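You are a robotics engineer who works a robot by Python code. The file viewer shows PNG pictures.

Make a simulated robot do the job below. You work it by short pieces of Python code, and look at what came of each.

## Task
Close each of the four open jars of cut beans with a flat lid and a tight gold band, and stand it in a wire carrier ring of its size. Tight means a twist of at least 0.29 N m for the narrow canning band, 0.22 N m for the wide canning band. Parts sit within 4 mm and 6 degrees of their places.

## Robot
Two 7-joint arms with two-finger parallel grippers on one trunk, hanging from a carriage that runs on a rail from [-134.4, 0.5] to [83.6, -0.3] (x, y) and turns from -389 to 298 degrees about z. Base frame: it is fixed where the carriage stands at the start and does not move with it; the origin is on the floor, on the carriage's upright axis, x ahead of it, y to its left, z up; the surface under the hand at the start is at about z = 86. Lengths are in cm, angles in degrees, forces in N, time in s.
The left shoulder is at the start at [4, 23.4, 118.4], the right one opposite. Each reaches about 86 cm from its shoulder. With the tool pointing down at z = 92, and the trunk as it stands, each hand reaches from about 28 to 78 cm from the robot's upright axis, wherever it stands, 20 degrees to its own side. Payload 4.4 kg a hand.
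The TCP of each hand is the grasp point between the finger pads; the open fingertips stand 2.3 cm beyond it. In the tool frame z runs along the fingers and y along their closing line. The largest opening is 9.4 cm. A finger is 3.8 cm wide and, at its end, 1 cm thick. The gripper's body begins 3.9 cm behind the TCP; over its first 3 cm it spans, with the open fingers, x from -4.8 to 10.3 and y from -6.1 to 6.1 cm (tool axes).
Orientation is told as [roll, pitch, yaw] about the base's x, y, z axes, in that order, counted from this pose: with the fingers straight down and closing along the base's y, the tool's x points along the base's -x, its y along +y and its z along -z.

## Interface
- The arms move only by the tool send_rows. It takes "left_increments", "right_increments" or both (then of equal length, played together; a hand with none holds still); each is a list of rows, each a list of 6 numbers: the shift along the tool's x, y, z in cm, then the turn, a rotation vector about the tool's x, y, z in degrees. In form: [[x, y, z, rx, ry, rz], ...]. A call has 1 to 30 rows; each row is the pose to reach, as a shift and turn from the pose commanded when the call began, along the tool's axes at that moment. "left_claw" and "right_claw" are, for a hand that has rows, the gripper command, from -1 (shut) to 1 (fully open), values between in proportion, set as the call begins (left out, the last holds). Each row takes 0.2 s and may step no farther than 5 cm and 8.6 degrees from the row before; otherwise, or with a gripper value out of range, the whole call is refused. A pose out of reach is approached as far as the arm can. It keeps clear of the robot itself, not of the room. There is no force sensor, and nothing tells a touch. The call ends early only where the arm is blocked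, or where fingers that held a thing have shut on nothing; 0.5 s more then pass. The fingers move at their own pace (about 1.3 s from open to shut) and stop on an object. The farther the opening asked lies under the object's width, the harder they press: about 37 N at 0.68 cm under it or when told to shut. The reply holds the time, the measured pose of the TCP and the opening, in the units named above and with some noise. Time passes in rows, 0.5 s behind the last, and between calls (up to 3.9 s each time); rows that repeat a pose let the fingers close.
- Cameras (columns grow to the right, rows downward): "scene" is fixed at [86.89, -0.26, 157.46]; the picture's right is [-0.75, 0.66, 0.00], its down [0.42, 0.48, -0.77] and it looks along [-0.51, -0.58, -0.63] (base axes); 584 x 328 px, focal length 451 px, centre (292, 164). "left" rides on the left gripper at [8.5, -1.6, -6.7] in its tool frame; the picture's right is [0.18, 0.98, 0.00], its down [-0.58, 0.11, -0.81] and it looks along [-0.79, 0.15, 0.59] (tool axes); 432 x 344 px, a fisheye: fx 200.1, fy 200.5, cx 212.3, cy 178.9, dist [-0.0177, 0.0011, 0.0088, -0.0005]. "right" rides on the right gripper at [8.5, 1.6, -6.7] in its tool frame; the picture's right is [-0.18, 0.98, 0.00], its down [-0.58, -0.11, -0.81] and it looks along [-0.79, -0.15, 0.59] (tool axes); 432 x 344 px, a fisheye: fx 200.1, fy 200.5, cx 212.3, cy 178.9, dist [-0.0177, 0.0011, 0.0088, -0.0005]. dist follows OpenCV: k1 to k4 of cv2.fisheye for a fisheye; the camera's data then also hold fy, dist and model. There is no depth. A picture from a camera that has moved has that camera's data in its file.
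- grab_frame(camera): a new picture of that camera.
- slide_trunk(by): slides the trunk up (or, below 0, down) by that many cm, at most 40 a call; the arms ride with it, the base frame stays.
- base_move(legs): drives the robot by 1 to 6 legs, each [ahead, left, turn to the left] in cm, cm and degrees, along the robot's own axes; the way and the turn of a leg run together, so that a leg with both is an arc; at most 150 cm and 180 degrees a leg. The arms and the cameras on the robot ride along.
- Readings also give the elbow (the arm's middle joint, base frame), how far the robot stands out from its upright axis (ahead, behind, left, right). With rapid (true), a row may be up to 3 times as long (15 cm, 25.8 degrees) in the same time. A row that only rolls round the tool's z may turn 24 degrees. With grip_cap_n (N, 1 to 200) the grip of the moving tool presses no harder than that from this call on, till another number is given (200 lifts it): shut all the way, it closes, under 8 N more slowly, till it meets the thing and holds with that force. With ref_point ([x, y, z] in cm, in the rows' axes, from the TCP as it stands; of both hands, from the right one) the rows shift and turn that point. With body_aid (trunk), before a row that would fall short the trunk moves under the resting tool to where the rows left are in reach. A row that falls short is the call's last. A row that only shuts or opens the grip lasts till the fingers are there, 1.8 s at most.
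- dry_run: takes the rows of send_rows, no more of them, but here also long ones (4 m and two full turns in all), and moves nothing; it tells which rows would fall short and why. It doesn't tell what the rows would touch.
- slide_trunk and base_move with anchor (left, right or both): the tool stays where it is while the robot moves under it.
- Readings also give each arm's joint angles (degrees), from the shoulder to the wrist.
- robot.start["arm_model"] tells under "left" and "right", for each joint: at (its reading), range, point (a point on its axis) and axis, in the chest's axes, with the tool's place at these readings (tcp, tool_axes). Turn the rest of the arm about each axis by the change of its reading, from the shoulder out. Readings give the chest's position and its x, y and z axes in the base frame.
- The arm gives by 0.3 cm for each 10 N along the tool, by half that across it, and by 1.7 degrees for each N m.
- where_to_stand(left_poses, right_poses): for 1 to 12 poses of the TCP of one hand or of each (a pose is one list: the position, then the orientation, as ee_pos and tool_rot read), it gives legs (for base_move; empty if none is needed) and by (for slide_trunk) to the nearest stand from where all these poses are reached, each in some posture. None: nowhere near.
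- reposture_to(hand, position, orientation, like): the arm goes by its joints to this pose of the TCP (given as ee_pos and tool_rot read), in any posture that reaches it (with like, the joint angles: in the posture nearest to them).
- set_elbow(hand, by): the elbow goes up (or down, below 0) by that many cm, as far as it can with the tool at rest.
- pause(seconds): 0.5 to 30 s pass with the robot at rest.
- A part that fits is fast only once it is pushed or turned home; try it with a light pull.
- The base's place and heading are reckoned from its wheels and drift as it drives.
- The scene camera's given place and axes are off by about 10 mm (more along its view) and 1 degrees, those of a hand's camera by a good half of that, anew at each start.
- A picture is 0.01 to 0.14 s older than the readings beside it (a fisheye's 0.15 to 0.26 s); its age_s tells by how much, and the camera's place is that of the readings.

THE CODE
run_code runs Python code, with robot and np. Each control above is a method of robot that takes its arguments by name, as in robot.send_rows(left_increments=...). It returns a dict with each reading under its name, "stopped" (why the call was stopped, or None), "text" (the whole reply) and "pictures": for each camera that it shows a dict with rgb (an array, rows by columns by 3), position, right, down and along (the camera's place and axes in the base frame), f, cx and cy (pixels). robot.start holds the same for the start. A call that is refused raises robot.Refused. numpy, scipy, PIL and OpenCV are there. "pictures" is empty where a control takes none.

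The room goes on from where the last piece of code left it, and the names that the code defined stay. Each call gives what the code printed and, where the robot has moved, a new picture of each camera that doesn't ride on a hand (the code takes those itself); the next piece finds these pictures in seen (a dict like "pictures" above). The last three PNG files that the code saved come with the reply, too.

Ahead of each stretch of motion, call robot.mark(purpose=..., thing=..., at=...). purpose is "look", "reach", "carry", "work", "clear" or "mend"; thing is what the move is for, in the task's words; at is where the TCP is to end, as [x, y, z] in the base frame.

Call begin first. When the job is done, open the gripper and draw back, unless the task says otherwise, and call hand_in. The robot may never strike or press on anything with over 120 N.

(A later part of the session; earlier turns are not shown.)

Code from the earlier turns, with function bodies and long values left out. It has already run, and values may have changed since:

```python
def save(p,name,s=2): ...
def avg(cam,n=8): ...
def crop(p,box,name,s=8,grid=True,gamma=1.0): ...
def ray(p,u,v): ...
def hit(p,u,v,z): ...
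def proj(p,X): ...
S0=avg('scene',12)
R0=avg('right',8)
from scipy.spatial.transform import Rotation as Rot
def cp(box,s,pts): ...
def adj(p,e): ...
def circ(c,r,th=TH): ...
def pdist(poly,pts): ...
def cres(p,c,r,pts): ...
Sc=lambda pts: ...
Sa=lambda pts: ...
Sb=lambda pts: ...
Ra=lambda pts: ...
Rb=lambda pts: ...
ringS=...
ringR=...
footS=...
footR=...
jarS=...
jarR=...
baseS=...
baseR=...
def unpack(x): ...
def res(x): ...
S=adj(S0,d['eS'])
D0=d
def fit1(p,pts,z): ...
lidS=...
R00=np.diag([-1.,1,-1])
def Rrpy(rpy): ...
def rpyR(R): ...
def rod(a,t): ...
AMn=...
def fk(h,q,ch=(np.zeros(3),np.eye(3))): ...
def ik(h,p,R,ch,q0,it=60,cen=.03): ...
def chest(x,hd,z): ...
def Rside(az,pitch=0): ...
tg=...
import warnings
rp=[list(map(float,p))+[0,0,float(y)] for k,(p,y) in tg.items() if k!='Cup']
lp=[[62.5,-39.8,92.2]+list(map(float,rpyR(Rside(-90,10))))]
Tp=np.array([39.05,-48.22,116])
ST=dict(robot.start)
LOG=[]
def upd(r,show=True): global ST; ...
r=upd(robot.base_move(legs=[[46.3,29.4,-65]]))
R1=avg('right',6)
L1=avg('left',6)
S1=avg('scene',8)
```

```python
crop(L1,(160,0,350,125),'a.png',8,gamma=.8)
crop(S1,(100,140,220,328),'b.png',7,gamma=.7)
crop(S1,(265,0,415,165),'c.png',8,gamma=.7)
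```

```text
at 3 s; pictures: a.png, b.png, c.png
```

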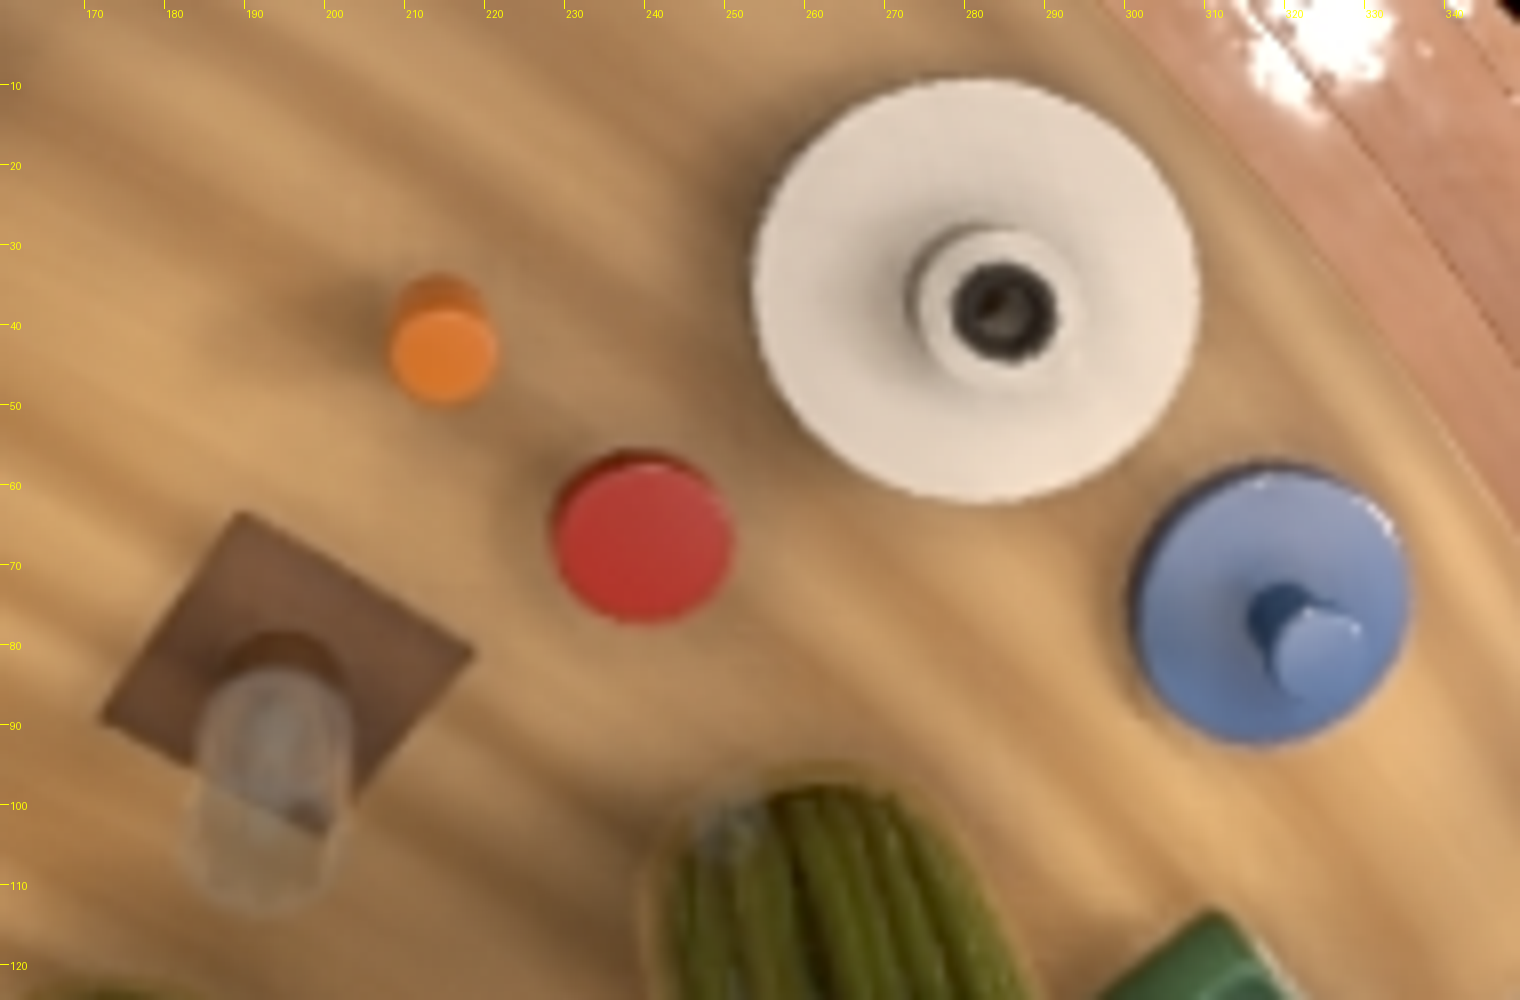

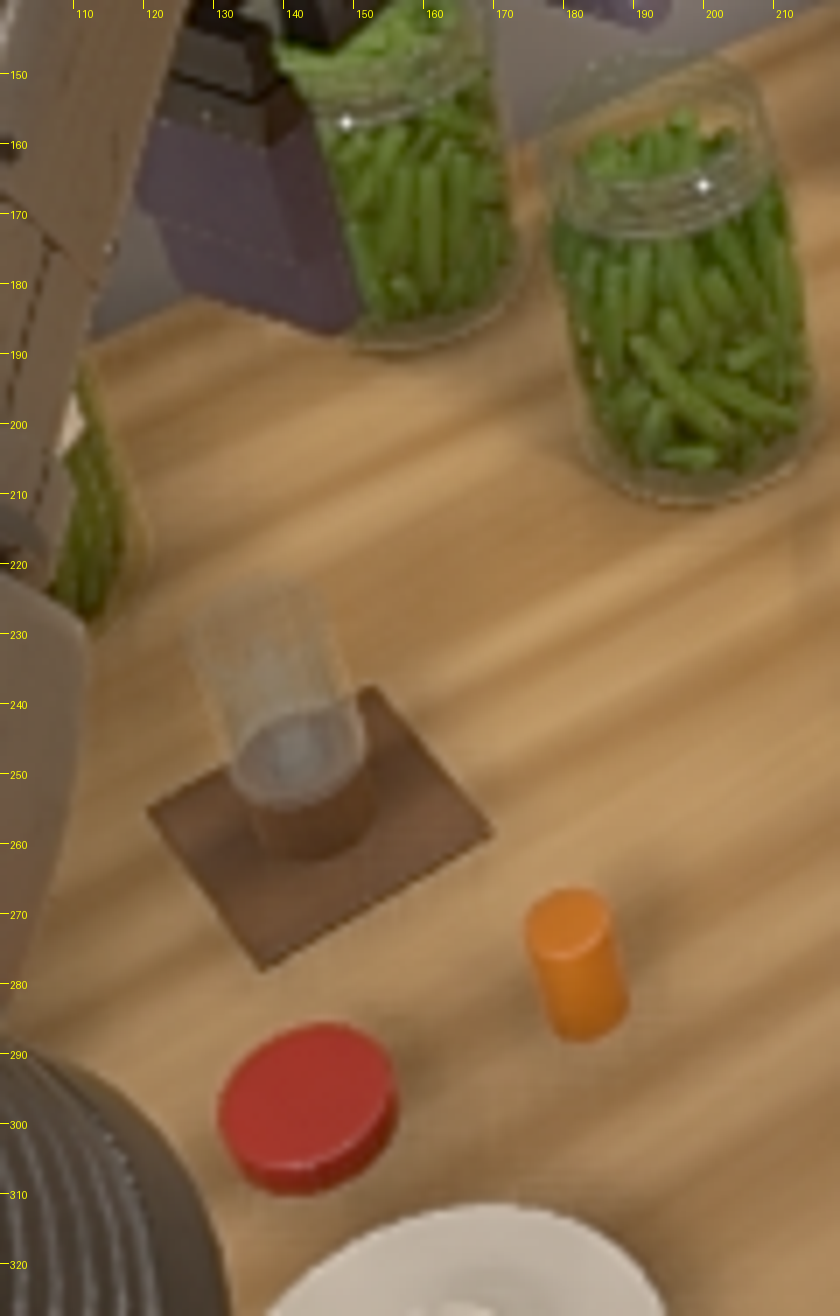

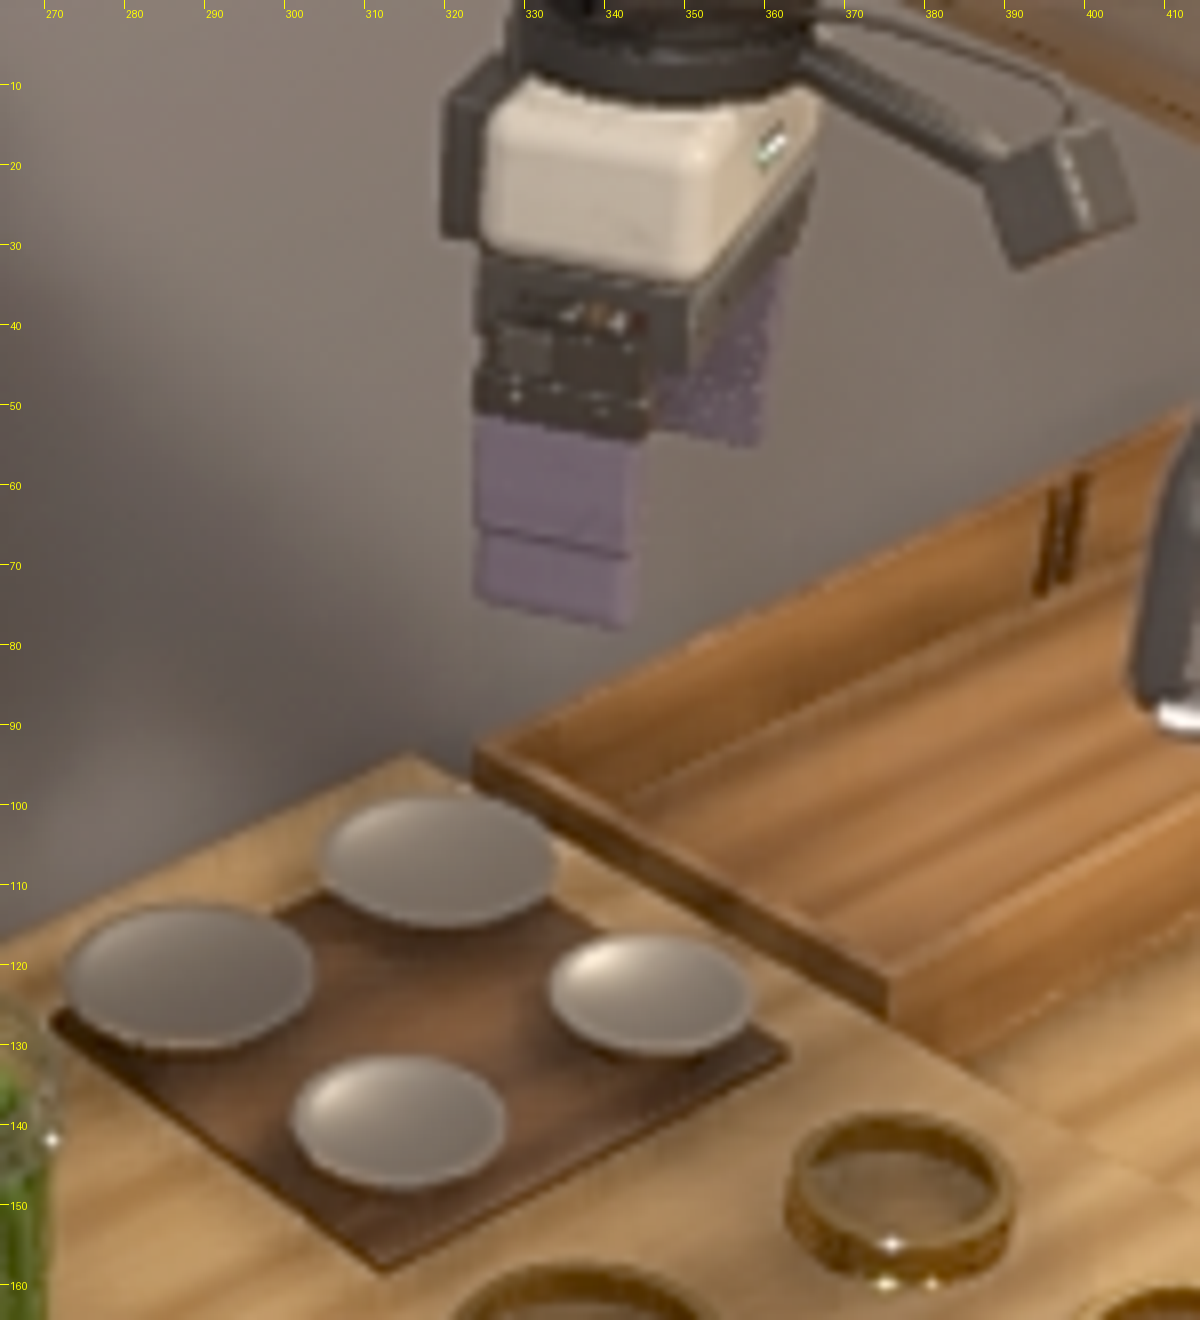

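```python
PAR={};PRI={};OBS=[];PIC={}
def par(n,v,sig=None):
    if n not in PAR: PAR[n]=np.atleast_1d(np.array(v,float))
    if sig is not None: PRI[n]=(np.atleast_1d(np.array(v,float)),np.array(sig,float))
par('eS',np.zeros(6),[.8,.8,1.5,.8,.8,.8]); par('eR',np.zeros(6),.45); par('eL',np.zeros(6),.45); par('odo',np.zeros(3),[.4,.2,.3])
def addpic(n,p,cam,pre=False):
    PIC[n]=dict(p=p,cam=cam,pre=pre)
    if cam!='eS': par('n'+n,np.zeros(6),[.03]*3+[.04]*3)
def cam(n,V=None):
    V=V or PAR; c=PIC[n]; e=V[c['cam']]+(V['n'+n] if 'n'+n in V else 0); q=adj(c['p'],e)
    if c['pre']:
        o=V['odo']; Rz=rod([0,0,1],np.radians(o[2])); c0=np.array([40,-50,0])
        q['position']=Rz@(q['position']-c0)+c0+[o[0],o[1],0]
        for k in ['right','down','along']: q[k]=Rz@q[k]
    return q
def camdeps(n):
    c=PIC[n]; return [c['cam']]+(['n'+n] if 'n'+n in PAR else [])+(['odo'] if c['pre'] else [])
def crays(p,pts):
    q=dict(p,right=np.array([1.,0,0]),down=np.array([0,1.,0]),along=np.array([0,0,1.])); return np.array([ray(q,u,v) for u,v in pts])
def circres(q,dc,c,r):
    D=dc@np.array([q['right'],q['down'],q['along']]); o=q['position']; c=np.array(c)
    X=o+D*((c[2]-o[2])/D[:,2])[:,None]; th=np.arctan2(X[:,1]-c[1],X[:,0]-c[0])
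    for i in range(2):
        C=circ(c,r,th)-o; T=np.c_[-np.sin(th),np.cos(th),0*th]
        if i==1: break
        e=C-(C*D).sum(1)[:,None]*D; Tp=T-(T*D).sum(1)[:,None]*D; th=th-np.clip((e*Tp).sum(1)/(Tp*Tp).sum(1)/r,-.3,.3)
    n=np.cross(C,T); n/=np.linalg.norm(n,axis=1)[:,None]; return q['f']*(D*n).sum(1)
def obs_c(pic,deps,fn,pts,sig,tag=''):
    dc=crays(PIC[pic]['p'],pts); OBS.append(dict(pic=pic,tag=tag,deps=set(deps)|set(camdeps(pic)),f=lambda V,q:circres(q,dc,*fn(V))/sig,sig=sig))
def obs_p(pic,deps,fn,uv,sig,tag=''):
    uv=np.atleast_2d(uv); OBS.append(dict(pic=pic,tag=tag,deps=set(deps)|set(camdeps(pic)),f=lambda V,q:(proj(q,fn(V))-uv).ravel()/sig,sig=sig))
COV={}
def solve(it=6,show=True):
    names=list(PAR); off=np.cumsum([0]+[len(PAR[n]) for n in names]); N=off[-1]
    for _ in range(it):
        Q={n:cam(n) for n in PIC}; r0=[o['f'](PAR,Q[o['pic']]) for o in OBS]; ro=np.cumsum([0]+[len(r) for r in r0]); J=np.zeros((ro[-1],N))
        for a,n in enumerate(names):
            idx=[i for i,o in enumerate(OBS) if n in o['deps']]
            for j in range(len(PAR[n])):
                V=dict(PAR); V[n]=PAR[n].copy(); V[n][j]+=1e-4
                Q2={m:(cam(m,V) if n in camdeps(m) else Q[m]) for m in set(OBS[i]['pic'] for i in idx)}
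                for i in idx: J[ro[i]:ro[i+1],off[a]+j]=(OBS[i]['f'](V,Q2[OBS[i]['pic']])-r0[i])/1e-4
        r=np.concatenate(r0); w=1/np.sqrt(1+(r/2)**2); H=J.T@(J*w[:,None])+1e-4*np.eye(N); g=J.T@(w*r)
        for a,n in enumerate(names):
            if n in PRI:
                s_=np.broadcast_to(PRI[n][1],PAR[n].shape); k=np.arange(off[a],off[a+1]); H[k,k]+=1/s_**2; g[k]+=(PAR[n]-PRI[n][0])/s_**2
        dx=-np.linalg.solve(H,g)
        for a,n in enumerate(names): PAR[n]=PAR[n]+dx[off[a]:off[a+1]]
    sd=np.sqrt(np.diag(np.linalg.inv(H)))
    for a,n in enumerate(names): COV[n]=sd[off[a]:off[a+1]]
    if show:
        print('rms',np.sqrt(np.mean(r**2)).round(2),'step',np.abs(dx).max().round(3))
        for o,x in zip(OBS,r0):
            if np.sqrt(np.mean(x**2))>2: print('  bad',o['pic'],o['tag'],(x*o['sig']).round(1)[:14])
def show(*ns):
    for n in (ns or PAR):
        if ns or n[0]!='n': print(n,PAR[n].round(2),'+-',COV[n].round(2))
addpic('S',S0,'eS'); addpic('R0',R0,'eR',True); addpic('R1',R1,'eR'); addpic('L1',L1,'eL')
par('zt',86,.4); par('zr',91); par('hf',.3,.15); par('ang',2.8); par('rsmall',4.3); par('rlarge',4.6)
RS={'A':'rsmall','D':'rsmall','B':'rlarge','C':'rlarge'}
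for k in 'ABCD': par('ring'+k,D0[k][:2])
def o_ring(pic,k,pts,sig=.5): obs_c(pic,['ring'+k,'zr',RS[k]],lambda V:([*V['ring'+k],V['zr'][0]],V[RS[k]][0]),pts,sig,'ring'+k)
def o_foot(pic,k,j,uv,sig=.7): obs_p(pic,['ring'+k,'zt','hf','ang',RS[k]],lambda V:circ([*V['ring'+k],V['zt'][0]+V['hf'][0]],V[RS[k]][0],np.radians(V['ang']+[225,315,45,135][j])),uv,sig,'foot%s%d'%(k,j))
def o_pt(pic,n,uv,sig=.6,z=86):
    uv=np.ravel(uv); par(n,hit(cam(pic),*uv,z)); obs_p(pic,[n],lambda V:V[n],uv,sig,n)
for k in 'ABCD':
    o_ring('S',k,ringS[k]); o_ring('R0',k,ringR[k],.6)
    for j in range(4):
        o_foot('S',k,j,footS[k][j])
        if (k,j) in footR: o_foot('R0',k,j,footR[k,j])
JT={'1':'W','3':'W','2':'N','4':'N'}
par('jW',D0['W']); par('jN',D0['N'])
for k in '1234': par('jar'+k,D0[k])
def o_rim(pic,k,pts,sig=1): t='j'+JT[k[0]]; obs_c(pic,['jar'+k,'zt',t],lambda V:([*V['jar'+k],V['zt'][0]+V[t][0]],V[t][1]),pts,sig,'rim'+k)
def o_base(pic,k,pts,sig=1): t='j'+JT[k[0]]; obs_c(pic,['jar'+k,'zt',t],lambda V:([*V['jar'+k],V['zt'][0]+.4],V[t][2]),pts,sig,'base'+k)
for k in '1234':
    o_rim('S',k,jarS[k])
    if k!='4': o_base('S',k,baseS[k])
    o_base('R0',k,baseR[k],1.5)
    if k in jarR: o_rim('R0',k,jarR[k],1.5)
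A1=lambda p:cp((100,0),8,p); B1=lambda p:cp((245,0),8,p); C1=lambda p:cp((0,0),8,p); A2=lambda p:cp((160,0),8,p); B2=lambda p:cp((100,140),7,p); C2=lambda p:cp((265,0),8,p)
o_ring('R1','A',B1([(395,301),(300,322),(222,395),(198,490),(220,575),(265,625),(360,667),(460,648),(535,592),(577,480),(555,392),(480,324)]),.6)
o_ring('R1','B',B1([(805,487),(740,500),(680,545),(636,635),(634,725),(690,800),(760,818),(860,780),(920,705),(942,620),(905,535)]),.6)
o_ring('R1','C',B1([(375,40),(400,105),(450,165),(520,207),(590,219),(690,201),(760,141),(800,50)]),.6)
o_ring('R1','D',B1([(910,110),(865,190),(853,270),(885,370),(950,425),(1010,441),(1080,408),(1130,345)]),.6)
for (k,j),p_ in {('A',1):(391,565),('A',2):(487,353),('A',0):(155,490),('B',3):(662,426),('B',0):(559,634),('B',1):(739,711),('C',1):(578,168),('D',0):(752,257)}.items(): o_foot('R1',k,j,B1([p_]))
o_ring('L1','B',C1([(672,20),(657,100),(670,175),(705,235),(760,276),(850,294),(930,277),(1010,222),(1060,145),(1079,60)]),.4)
o_foot('L1','B',0,C1([(779,145)])); o_foot('L1','A',1,C1([(602,83)]))
o_rim('L1','2',C1([(553,830),(575,905),(630,963),(700,990),(760,975),(803,900),(775,805),(700,745),(620,730),(570,770)]))
o_rim('L1','3',C1([(130,715),(200,758),(265,735),(292,660),(270,560)]))
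o_rim('L1','4',C1([(5,975),(70,1014),(112,990),(112,930)]))
o_base('L1','2',C1([(850,488),(915,482),(985,520),(1027,600),(1012,665)])); o_base('L1','3',C1([(440,283),(500,305),(545,370),(550,440)]))
for n,a,b,c in [('mat0',(495,833),(1001,888),(241,510)),('mat1',(263,972),(1103,958),(478,654)),('mat2',(372,684),(889,1029),(97,720)),('redc',(307,1094),(1211,877),(645,543)),('orgc',(568,921),(1188,815),(443,356))]:
    o_pt('S',n,B2([a]),.5); o_pt('R1',n,B1([b]),.6); o_pt('L1',n,A2([c]),.4)
o_pt('R0','redc',[662/3,504/3],.7); o_pt('R0','mat2',[517/3,458/3],.8); o_pt('R0','mat0',[589/3,449/3],.8); o_pt('R0','mat1',[608/3,499/3],.8)
for n,a,b in [('brd0',(385,1272),(893,539)),('brd1',(793,1049),(162,433)),('tcor',(408,752),(85,1077))]:
    o_pt('S',n,C2([a]),.6); o_pt('R1',n,A1([b]),.7)
# automatic edges
from scipy.ndimage import map_coordinates, gaussian_filter, gaussian_filter1d
def edges(q,c,r,w=3,n=48,arcs=None,wts=None,sign=0,minc=2,X=None,sm=.6):
    th=np.linspace(0,2*np.pi,n,endpoint=False)
    if arcs: th=np.concatenate([np.radians(np.arange(a,b+.01,360/n)) for a,b in arcs])
    F=X or (lambda r_,t:circ(c,r_,t))
    U=proj(q,F(r,th)); T=proj(q,F(r,th+1e-3))-U; T/=np.linalg.norm(T,axis=1)[:,None]; Nn=np.c_[T[:,1],-T[:,0]]; Nn*=np.sign(((proj(q,F(r+.01,th))-U)*Nn).sum(1))[:,None]
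    s_=np.arange(-w-2,w+2.01,.1); out=[]; im=q['f64']
    for u,nn,t in zip(U,Nn,T):
        if not(2<u[0]<im.shape[1]-3 and 2<u[1]<im.shape[0]-3): continue
        pr=np.mean([[map_coordinates(im[...,ch],(u+k*t+s_[:,None]*nn)[:,::-1].T,order=1,mode='nearest') for ch in range(3)] for k in (-1,0,1)],0)
        g=gaussian_filter1d(pr,sm*10,axis=1,order=1)*10
        m=np.linalg.norm(g,axis=0) if wts is None else (np.array(wts)@g)
        if wts is not None: m=np.abs(m) if sign==0 else m*sign
        m=m[20:-20]; i=m.argmax()
        if 0<i<len(m)-1 and m[i]>minc: out.append(u+s_[20+i]*nn)
    return np.array(out).reshape(-1,2)
par('zl',88.3); par('rlW',4.2); par('rlN',3.45)
def o_lid(pic,k,pts,sig=.8): obs_c(pic,['lid'+k,'zl','rl'+k[0]],lambda V:([*V['lid'+k],V['zl'][0]],V['rl'+k[0]][0]),pts,sig,'lid'+k)
lidR={'N2':A1([(128,585),(255,465),(398,595),(268,724)]),'N1':A1([(567,660),(715,534),(857,655),(718,791)]),'W2':A1([(116,920),(235,806),(400,945),(275,1050)]),'W1':A1([(489,980),(630,868),(793,990),(655,1108)])}
for k in lidS:
    f_=fit1(S,lidS[k],88.3); par('lid'+k,f_[:2]); o_lid('S',k,edges(dict(S,f64=S1['f64']),[*f_[:2],88.3],f_[2],2,24,wts=[-.3,0,1],sign=-1),.7)
    q=cam('R1'); f_=fit1(q,lidR[k],88.3); o_lid('R1',k,edges(q,[*f_[:2],88.3],f_[2],2,24,wts=[-.3,0,1],sign=-1),.7)
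def tip(T,yaw,pts): return np.array(T)+np.array(pts)@Rrpy([0,0,yaw]).T
obs_p('S',[],lambda V:tip([24.1,-55.87,115.93],-65.1,[[-1.9,5.7,2.3],[1.9,5.7,2.3],[1.9,-4.7,2.3]]),C2([(474,600),(622,632),(760,447)]),1.2,'tips')
solve(8); show()
```

```text
rms 0.53 step 0.0
eS [ 1.08  0.61  1.81 -0.32 -0.18 -0.03] +- [0.39 0.28 0.67 0.15 0.23 0.19]
eR [ 0.3   0.41 -0.27 -0.49 -0.23  0.36] +- [0.22 0.18 0.19 0.18 0.23 0.18]
eL [ 0.13 -0.17  1.36  0.12  0.69 -0.04] +- [0.31 0.24 0.22 0.29 0.28 0.24]
odo [ 0.09 -0.04  0.04] +- [0.24 0.14 0.14]
zt [85.96] +- [0.29]
zr [91.09] +- [0.26]
hf [0.39] +- [0.12]
ang [2.98] +- [0.42]
rsmall [4.34] +- [0.04]
rlarge [4.62] +- [0.04]
ringA [ 38.   -54.44] +- [0.18 0.21]
ringB [ 49.65 -53.82] +- [0.22 0.22]
ringC [ 37.4  -42.72] +- [0.18 0.19]
ringD [ 49.08 -42.13] +- [0.22 0.2 ]
jW [11.79  4.01  3.55] +- [0.15 0.06 0.1 ]
jN [12.5   3.21  3.73] +- [0.17 0.05 0.11]
jar1 [ 57.76 -79.8 ] +- [0.32 0.41]
jar2 [ 54.02 -67.76] +- [0.26 0.31]
jar3 [ 38.99 -67.11] +- [0.21 0.28]
jar4 [ 33.9  -78.41] +- [0.25 0.38]
mat0 [ 67.12 -57.56  86.28] +- [0.33 0.29 0.33]
mat1 [ 74.07 -57.51  86.34] +- [0.39 0.31 0.33]
mat2 [ 67.15 -64.52  86.34] +- [0.34 0.32 0.33]
redc [ 75.03 -52.43  87.25] +- [0.39 0.29 0.32]
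orgc [ 68.04 -50.92  89.81] +- [0.34 0.27 0.3 ]
brd0 [ 25.57 -61.92  86.36] +- [0.22 0.28 0.38]
brd1 [  7.63 -61.44  86.6 ] +- [0.37 0.33 0.48]
tcor [  3.27 -84.59  85.69] +- [0.57 0.73 0.65]
zl [88.56] +- [0.3]
rlW [4.13] +- [0.04]
rlN [3.36] +- [0.03]
lidW1 [ 21.71 -75.49] +- [0.23 0.33]
lidW2 [ 10.62 -75.24] +- [0.28 0.33]
lidN1 [ 21.99 -65.16] +- [0.21 0.26]
lidN2 [ 10.92 -64.85] +- [0.26 0.26]
at 3 s; pictures: none, as the robot has not moved
```

```python
q=cam('L1')
print([hit(q,*u,85.7).round(1) for u in A2([(1100,0),(1250,165),(1400,345),(1520,520)])])
print('white',fit1(q,A2([(752,290),(975,77),(1201,290),(980,504)]),88))
o_pt('S','h0',Sc([(213,574)]),1.5);o_pt('R1','h0',B1([(1020,675)]),1.5);o_pt('R0','h0',Rb([(683,1006)]),1.5)
o_pt('S','h1',Sc([(355,680)]),1.5);o_pt('R1','h1',B1([(1133,500)]),1.5);o_pt('R0','h1',Rb([(905,975)]),1.5)
solve(4); show('h0','h1')
def curch(): return (np.array(ST['chest position']),np.array(ST['chest axes']).T)
ch=curch()
print(fk('left',ST['left_joint angles'],ch)[0],ST['left_ee_pos'])
WS=np.array([62.5,-41.0])
for az in (-90,-100):
  RL=Rside(az,10); pL=np.r_[WS,92.7]-1.2*RL[:,2]
  for q0 in ([-3,-4,-40,100,77,0,98],[20,15,-70,100,90,30,98]):
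    qq,e,pts=ik('left',pL,RL,ch,q0,cen=0); print(az,qq.round(0),e.round(2),pts[3].round(0),pts[5].round(0))
RL=Rside(-90,10); pL=np.r_[WS,92.7]-1.2*RL[:,2]; pre=pL+[0,6,6]
qq,e,pts=ik('left',pre,RL,ch,[20,15,-70,100,90,30,98],cen=0); print(qq.round(0)); qLpre=qq
for s_ in np.linspace(0,1,11):
    P_,R_,pts,_=fk('left',(1-s_)*np.array(ST['left_joint angles'])+s_*qq,ch); print(P_.round(0),R_[:,2].round(2),'cam',(P_+R_@[10,-2,-9]).round(0),'elb',pts[3].round(0),'wr',pts[5].round(0))
```

```text
[array([ 73.9, -34.9,  85.7]), array([ 79.3, -34.9,  85.7]), array([ 85.6, -34.7,  85.7]), array([ 92.3, -34.6,  85.7])]
white [ 76.37209258 -42.44539521   5.19853975]
rms 0.53 step 0.001
h0 [ 54.93 -50.43  92.62] +- [0.33 0.3  0.38]
h1 [ 54.55 -45.06  93.05] +- [0.33 0.28 0.36]
[ 66.80633451 -50.54819959 117.64140768] [66.81, -50.45, 117.59]
-90 [-21. -23. -24. 115.  55. -14.  98.] 0.04 [56.  8. 86.] [ 63. -24.  90.]
-90 [ 10.  12. -60. 115. 112.  40.  73.] 0.0 [82.  1. 82.] [ 62. -24.  90.]
-100 [-19. -22. -21. 116.  59. -26. 100.] 0.0 [57.  7. 85.] [ 65. -24.  90.]
-100 [ 14.  17. -62. 116. 118.  33.  76.] 0.0 [87. -0. 83.] [ 65. -24.  90.]
[  7.  15. -63. 131. 120.  47.  58.]
[ 67. -51. 118.] [ 0.  0. -1.] cam [ 61. -42. 127.] elb [ 88. -29. 120.] wr [ 67. -51. 134.]
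[ 62. -50. 112.] [-0.3  -0.02 -0.95] cam [ 60. -41. 122.] elb [ 88. -29. 115.] wr [ 67. -50. 127.]
[ 57. -49. 108.] [-0.59 -0.03 -0.81] cam [ 59. -40. 118.] elb [ 89. -28. 109.] wr [ 67. -49. 121.]
[ 53. -47. 106.] [-0.82 -0.04 -0.57] cam [ 58. -38. 115.] elb [ 89. -26. 104.] wr [ 67. -46. 116.]
[ 51. -45. 106.] [-0.95 -0.09 -0.28] cam [ 57. -35. 113.] elb [ 89. -23.  99.] wr [ 66. -44. 111.]
[ 50. -43. 107.] [-0.98 -0.19  0.02] cam [ 57. -33. 112.] elb [ 89. -20.  95.] wr [ 66. -40. 106.]
[ 50. -42. 107.] [-0.9  -0.35  0.27] cam [ 58. -31. 111.] elb [ 88. -16.  91.] wr [ 65. -36. 103.]
[ 53. -40. 107.] [-0.72 -0.54  0.43] cam [ 59. -29. 110.] elb [ 87. -12.  88.] wr [ 64. -32. 100.]
[ 56. -39. 105.] [-0.49 -0.73  0.47] cam [ 60. -27. 110.] elb [86. -7. 85.] wr [ 64. -27.  98.]
[ 59. -37. 102.] [-0.24 -0.89  0.38] cam [ 62. -25. 108.] elb [85. -2. 83.] wr [ 63. -23.  96.]
[ 62. -34.  98.] [ 0.   -0.98  0.17] cam [ 65. -23. 107.] elb [83.  3. 82.] wr [ 62. -18.  96.]
at 3 s; pictures: none, as the robot has not moved
```

```python
pre=pL+[0,3.5,5]
qq,e,pts=ik('left',pre,RL,ch,qLpre,cen=0); print(qq.round(0),rpyR(RL))
robot.mark(purpose='reach',thing='spot for steadying the jars',at=[float(x) for x in pL])
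r=upd(robot.reposture_to(hand='left',position=[float(x) for x in pre],orientation=[float(x) for x in rpyR(RL)],like=[float(x) for x in qq]))
L2=avg('left',6); save(L2,'a.png',3)
```

```text
[  9.  13. -61. 126. 121.  45.  60.] [180.  80. -90.]
t: 7.3
left_ee_pos: [62.5, -36.2, 97.56]
left_tool_rot: [179.8, 80.1, -90.2]
left_gripper_width: 9.39
left_joint angles: [66.5, 13.9, -117.2, 126.3, -47.0, -98.5, -81.0]
left_elbow: [94.19, -21.69, 102.51]
right_ee_pos: [24.15, -55.88, 115.9]
right_tool_rot: [0.0, 0.0, -65.1]
right_gripper_width: 9.39
right_joint angles: [71.4, 81.3, -45.7, 110.7, 96.9, -115.2, 29.8]
right_elbow: [1.9, -36.31, 118.02]
trunk travel left (down, up): [-40.1, 36.9]
robot x, y, heading: [51.6, -0.41, -65.1]
stands out: [45.7, 9.4, 37.6, 67.3]
chest position: [51.7, -0.27, 118.41]
chest axes: [[0.4188, -0.9081, 0.0], [0.9081, 0.4188, 0.0], [0.0001, 0.0, 1.0]]
at 7 s; pictures: scene, a.png
```

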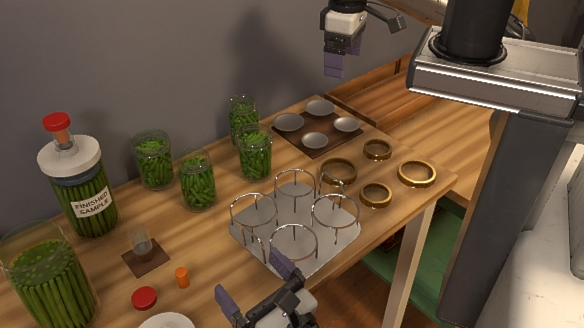

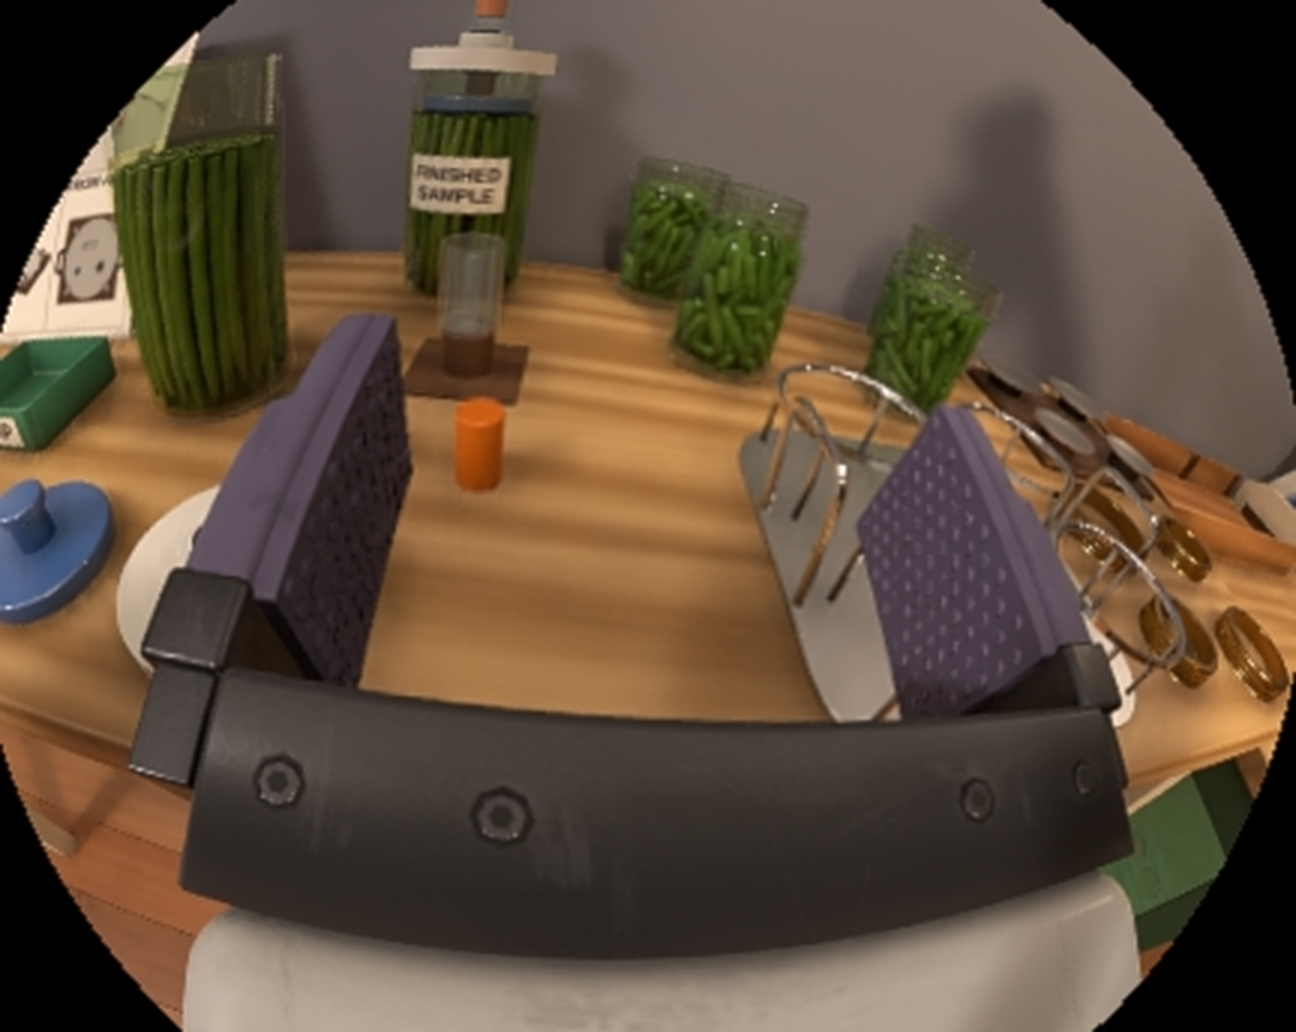

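```python
crop(L2,(125,40,345,215),'a.png',7,gamma=.8)
crop(L2,(310,105,432,250),'b.png',9,gamma=.8)
```

```text
at 7 s; pictures: a.png, b.png
```

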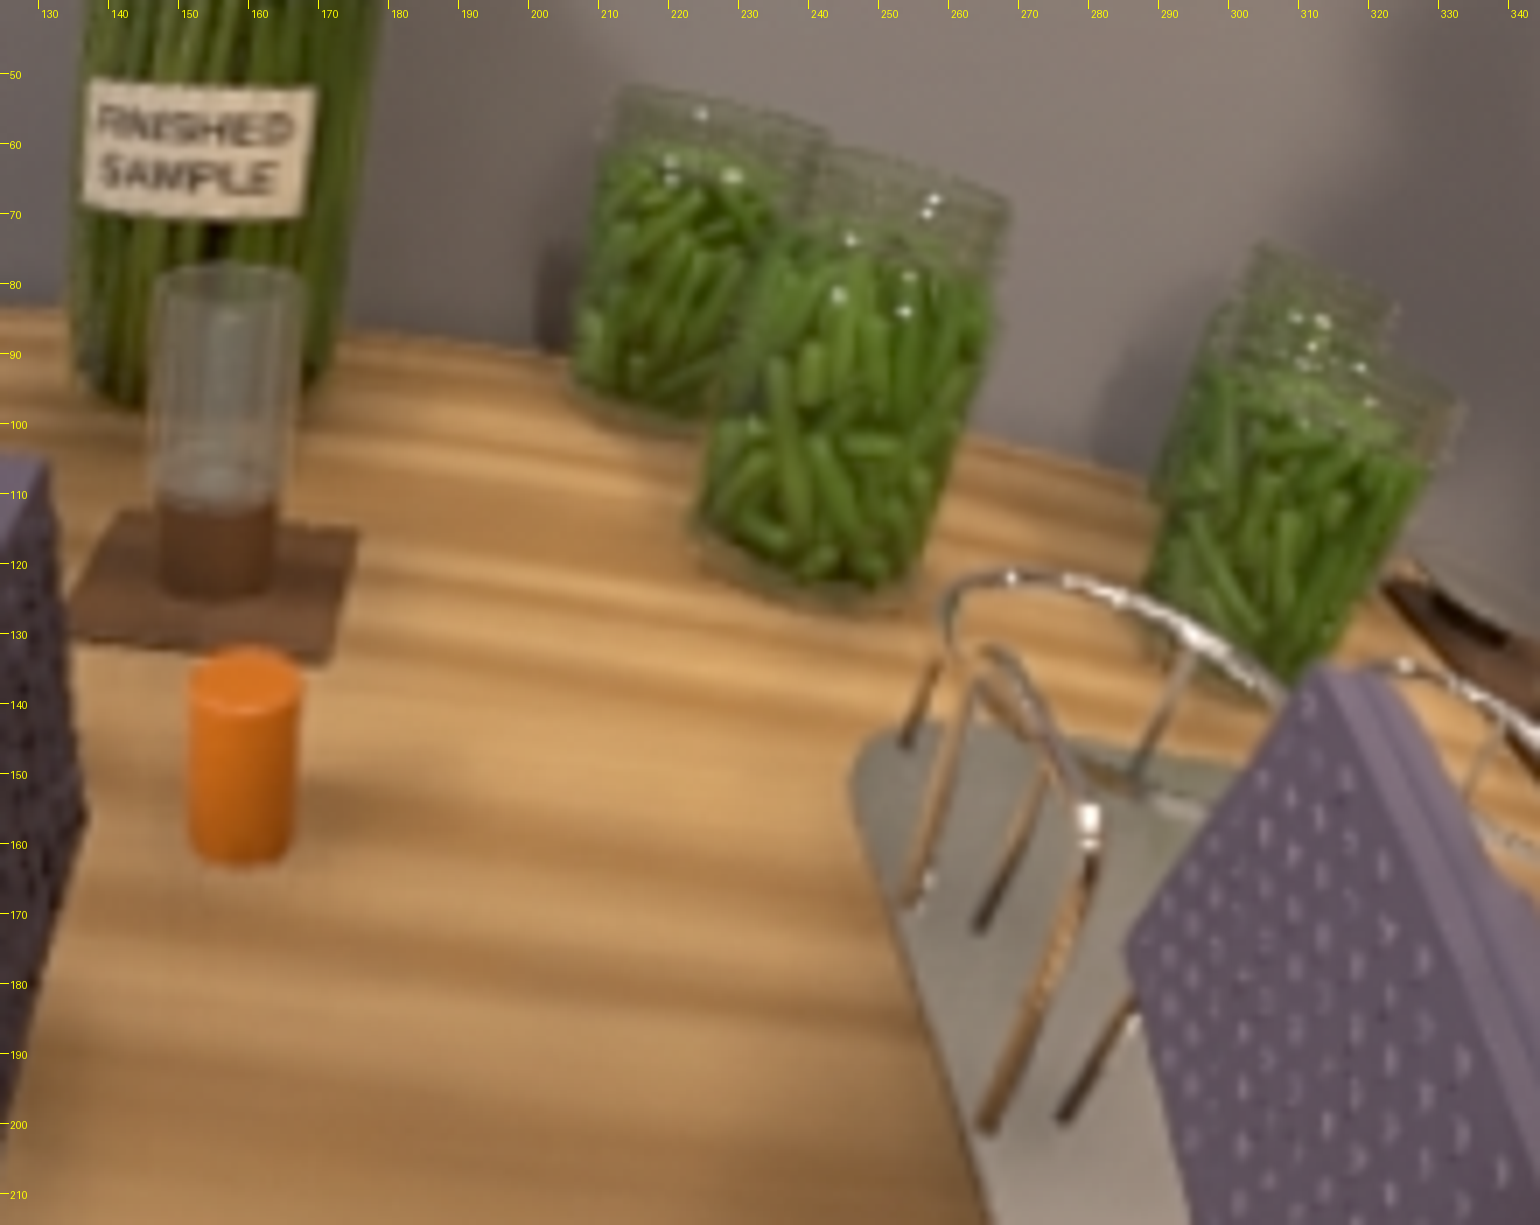

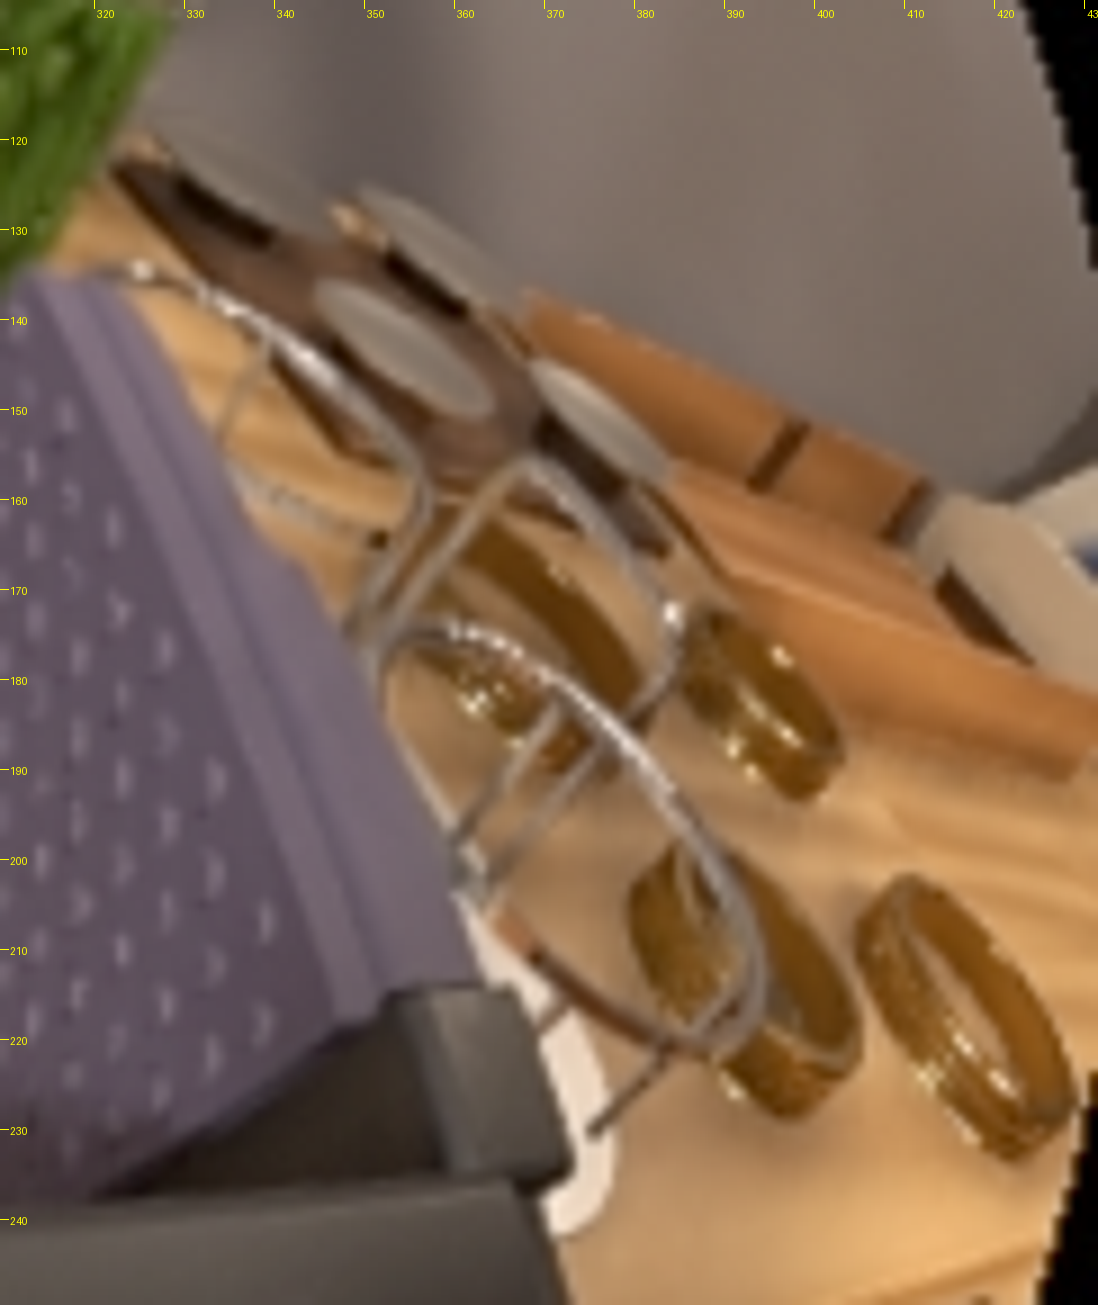

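```python
addpic('L2',L2,'eL'); A3=lambda p:cp((125,40),7,p); B3=lambda p:cp((310,105),9,p)
o_pt('L2','orgc',A3([(246,680)]),.5); o_pt('L2','mat0',A3([(331,660)]),.6); o_pt('L2','mat2',A3([(361,529)]),.6)
for (k,j),p_ in {('B',1):(906,743),('B',2):(979,929),('B',0):(1134,783),('D',1):(1062,1119)}.items(): o_foot('L2',k,j,A3([p_]))
o_foot('L2','C',3,B3([(594,1133)]))
o_ring('L2','B',A3([(945,615),(965,587),(1020,576),(1110,594),(1195,635),(1270,692)]),.5)
o_ring('L2','A',B3([(142,271),(232,306),(320,375),(400,452),(426,500)]),.6)
o_ring('L2','C',B3([(385,670),(450,630),(540,668),(625,743),(700,845),(753,970),(710,1046),(620,1015),(540,960)]),.6)
o_rim('L2','2',A3([(830,145),(880,152),(950,172),(1012,207)]),.8)
o_rim('L2','1',A3([(620,90),(660,86),(730,98),(800,118)]),.8)
o_rim('L2','4',A3([(1254,243),(1310,256),(1360,282),(1397,312)]),1)
o_base('L2','2',A3([(688,530),(715,572),(780,602),(860,610),(912,583)]),1); o_base('L2','1',A3([(568,385),(600,415),(670,434)]),1)
o_lid('L2','N1',B3([(314,295),(345,283),(420,320),(480,378),(490,412),(450,413),(390,378),(335,330)]),.8)
solve(5); show()
# motion helpers
from scipy.interpolate import CubicSpline
from scipy.ndimage import gaussian_filter1d as gf1
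def meas(h): return np.array(ST[h+'_ee_pos']),Rrpy(ST[h+'_tool_rot'])
CMD={'right':(np.array([24.13,-55.88,115.92]),Rrpy([0,0,-65.1])),'left':(pre.copy(),RL.copy())}
def Rd(yaw,lean=0): return Rrpy([0,0,yaw])@rod([0,1,0],np.radians(-lean))  # lean>0: fingers point away from the camera's side
def torows(h,poses):
    p0,R0_=CMD[h]; return [[float(x) for x in np.r_[R0_.T@(p-p0),np.degrees(Rot.from_matrix(R0_.T@R).as_rotvec())]] for p,R in poses]
def path(wps,v=4.2,w=8.0,blend=1.5,ease=1.5):
    """wps: [x,y,z,yaw,lean]; rounded polyline, eased in and out"""
    W=np.array([list(x)+[0]*(5-len(x)) for x in wps],float)
    def cost(D): return np.maximum(np.linalg.norm(D[:,:3],axis=1)/v,np.hypot(D[:,3],D[:,4])/w)
    t=np.r_[0,np.cumsum(cost(np.diff(W,axis=0))+1e-9)]; n=600; tt=np.linspace(0,t[-1],n)
    X=np.array([np.interp(tt,t,W[:,k]) for k in range(5)]).T
    if len(W)>2 and blend>0:
        sg=blend/v/t[-1]*n; m=min(n-1,int(4*sg)+1); Xp=np.r_[2*X[0]-X[m:0:-1],X,2*X[-1]-X[-2:-m-2:-1]]; X=gf1(Xp,sg,axis=0,mode='nearest')[m:m+n]; X[0]=W[0]; X[-1]=W[-1]
    t=np.r_[0,np.cumsum(cost(np.diff(X,axis=0)))]; L=t[-1]
    for N in range(1,200):
        k=np.arange(N)+.5; sp=np.minimum(1,np.minimum(k,N-k)/ease)
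        if sp.sum()>=L: break
    ts=np.cumsum(sp)/sp.sum()*L
    return np.array([np.interp(ts,t,X[:,k]) for k in range(5)]).T
RW=np.array([24.13,-55.88,115.92,-65.1,0])
def rposes(X): return [(x[:3].copy(),Rd(x[3],x[4])) for x in X]
def brief(r):
    print('t',r['t'],'stop',r['stopped'],'| R',r['right_ee_pos'],r['right_tool_rot'],'w',r['right_gripper_width'],'q',r['right_joint angles'],'elb',r['right_elbow'],'\n   L',r['left_ee_pos'],r['left_tool_rot'],'w',r['left_gripper_width'],'elb',r['left_elbow'],'chest z',r['chest position'][2],'| cmd',RW.round(2))
    extra=[l for l in r['text'].split('\n') if l.split(':')[0] not in robot.start]
    if extra: print('   !!',extra)
def play(X=None,Lp=None,dry=False,**kw):
    global RW
    n=len(X) if X is not None else len(Lp); parts=np.array_split(np.arange(n),-(-n//30))
    for idx in parts:
        a=dict(kw)
        if X is not None: rp=rposes(X[idx]); a['right_increments']=torows('right',rp)
        if Lp is not None: lp=[Lp[i] for i in idx]; a['left_increments']=torows('left',lp)
        if dry: print(robot.dry_run(**{k:v for k,v in a.items() if 'incre' in k})['text']); continue
        r=upd(robot.send_rows(**a),False)
        if X is not None: CMD['right']=rp[-1]; RW=X[idx[-1]].copy()
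        if Lp is not None: CMD['left']=lp[-1]
        brief(r)
        if r['stopped']: raise RuntimeError('stopped')
    if not dry: return r
print(Rd(-90,10).round(2))
j=PAR['jar3']; X=path([RW,[j[0],j[1],106,-90,0]]); print(X.round(1))
Lp=[(pre+(pL-pre)*s_,RL) for s_ in (1-np.cos(np.linspace(0,np.pi,len(X)+1)[1:]))/2]
play(X,Lp,dry=True)
```

```text
rms 0.54 step 0.012
eS [ 0.88  0.45  2.87 -0.28  0.06  0.09] +- [0.29 0.22 0.28 0.13 0.17 0.12]
eR [ 0.26  0.28 -0.16 -0.52 -0.42  0.48] +- [0.21 0.14 0.17 0.17 0.16 0.14]
eL [-0.38 -0.23  1.52  0.34  0.37  0.21] +- [0.11 0.09 0.17 0.14 0.12 0.14]
odo [-0.06 -0.06  0.04] +- [0.2  0.13 0.14]
zt [86.13] +- [0.24]
zr [91.28] +- [0.21]
hf [0.5] +- [0.09]
ang [2.66] +- [0.34]
rsmall [4.29] +- [0.03]
rlarge [4.57] +- [0.03]
ringA [ 37.75 -54.45] +- [0.11 0.19]
ringB [ 49.28 -53.88] +- [0.06 0.19]
ringC [ 37.2  -42.86] +- [0.11 0.15]
ringD [ 48.76 -42.33] +- [0.08 0.15]
jW [11.73  3.97  3.48] +- [0.12 0.06 0.09]
jN [12.5   3.17  3.62] +- [0.11 0.05 0.08]
jar1 [ 57.19 -79.61] +- [0.12 0.35]
jar2 [ 53.59 -67.63] +- [0.08 0.27]
jar3 [ 38.67 -66.99] +- [0.13 0.26]
jar4 [ 33.62 -78.08] +- [0.18 0.33]
mat0 [ 66.53 -57.66  86.53] +- [0.08 0.23 0.25]
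mat1 [ 73.4  -57.65  86.57] +- [0.12 0.24 0.27]
mat2 [ 66.54 -64.52  86.63] +- [0.08 0.27 0.25]
redc [ 74.39 -52.63  87.47] +- [0.12 0.21 0.26]
orgc [ 67.51 -51.13  89.93] +- [0.08 0.2  0.23]
brd0 [ 25.43 -61.79  86.64] +- [0.2  0.27 0.34]
brd1 [  7.72 -61.22  86.92] +- [0.35 0.31 0.44]
tcor [  3.34 -84.05  86.05] +- [0.55 0.67 0.6 ]
zl [88.84] +- [0.24]
rlW [4.08] +- [0.03]
rlN [3.32] +- [0.03]
lidW1 [ 21.57 -75.17] +- [0.21 0.29]
lidW2 [ 10.61 -74.88] +- [0.26 0.29]
lidN1 [ 21.89 -64.96] +- [0.19 0.24]
lidN2 [ 10.95 -64.61] +- [0.25 0.24]
h0 [ 54.52 -50.55  92.79] +- [0.23 0.26 0.35]
h1 [ 54.16 -45.25  93.21] +- [0.23 0.24 0.33]
[[-0.    1.    0.  ]
 [ 0.98  0.   -0.17]
 [-0.17  0.   -0.98]]
[[ 25.  -56.5 115.3 -66.6   0. ]
 [ 27.6 -58.5 113.6 -71.    0. ]
 [ 30.1 -60.5 111.8 -75.4   0. ]
 [ 32.7 -62.4 110.1 -79.7   0. ]
 [ 35.3 -64.4 108.3 -84.1   0. ]
 [ 37.8 -66.3 106.6 -88.5   0. ]
 [ 38.7 -67.  106.  -90.    0. ]]
every row is in reach
at 7 s; pictures: scene
```

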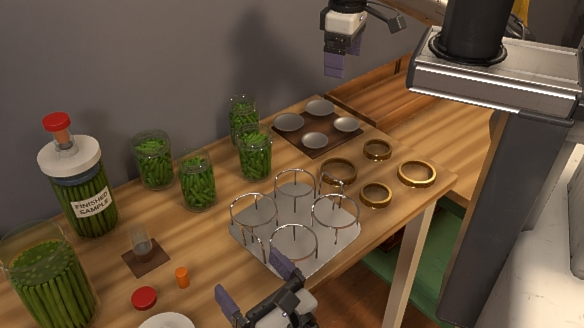

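```python
WS=np.array([62.5,-41.0]); pL=np.r_[WS,93.0]-1.2*RL[:,2]
j=PAR['jar3']; X=path([RW,[j[0],j[1],104.5,-90,0]])
Lp=[(pre+(pL-pre)*s_,RL) for s_ in (1-np.cos(np.linspace(0,np.pi,len(X)+1)[1:]))/2]
def mark(pu,th,at): robot.mark(purpose=pu,thing=th,at=[round(float(x),2) for x in at[:3]])
mark('reach','open wide jar of cut beans',[j[0],j[1],98])
r=play(X,Lp); print(r['pictures'].keys())
R2=avg('right',8); L3=avg('left',6); save(R2,'a.png',3); save(L3,'b.png',3); crop(R2,(110,0,330,200),'c.png',7,gamma=.75)
```

```text
t 9.2 stop None | R [38.65, -67.03, 104.51] [0.0, 0.1, -89.8] w 9.39 q [71.2, 55.6, -58.2, 90.0, 79.2, -106.0, 54.6] elb [14.92, -46.46, 112.47] 
   L [62.56, -39.74, 92.75] [179.6, 80.0, -90.5] w 9.39 elb [93.22, -21.11, 100.59] chest z 118.42 | cmd [ 38.67 -66.99 104.5  -90.     0.  ]
   !! ["left joints allow a turn about the tool's z of: [130.0, -330.0]", "right joints allow a turn about the tool's z of: [120.0, -220.0]"]
dict_keys([])
at 9 s; pictures: scene, a.png, b.png, c.png
```

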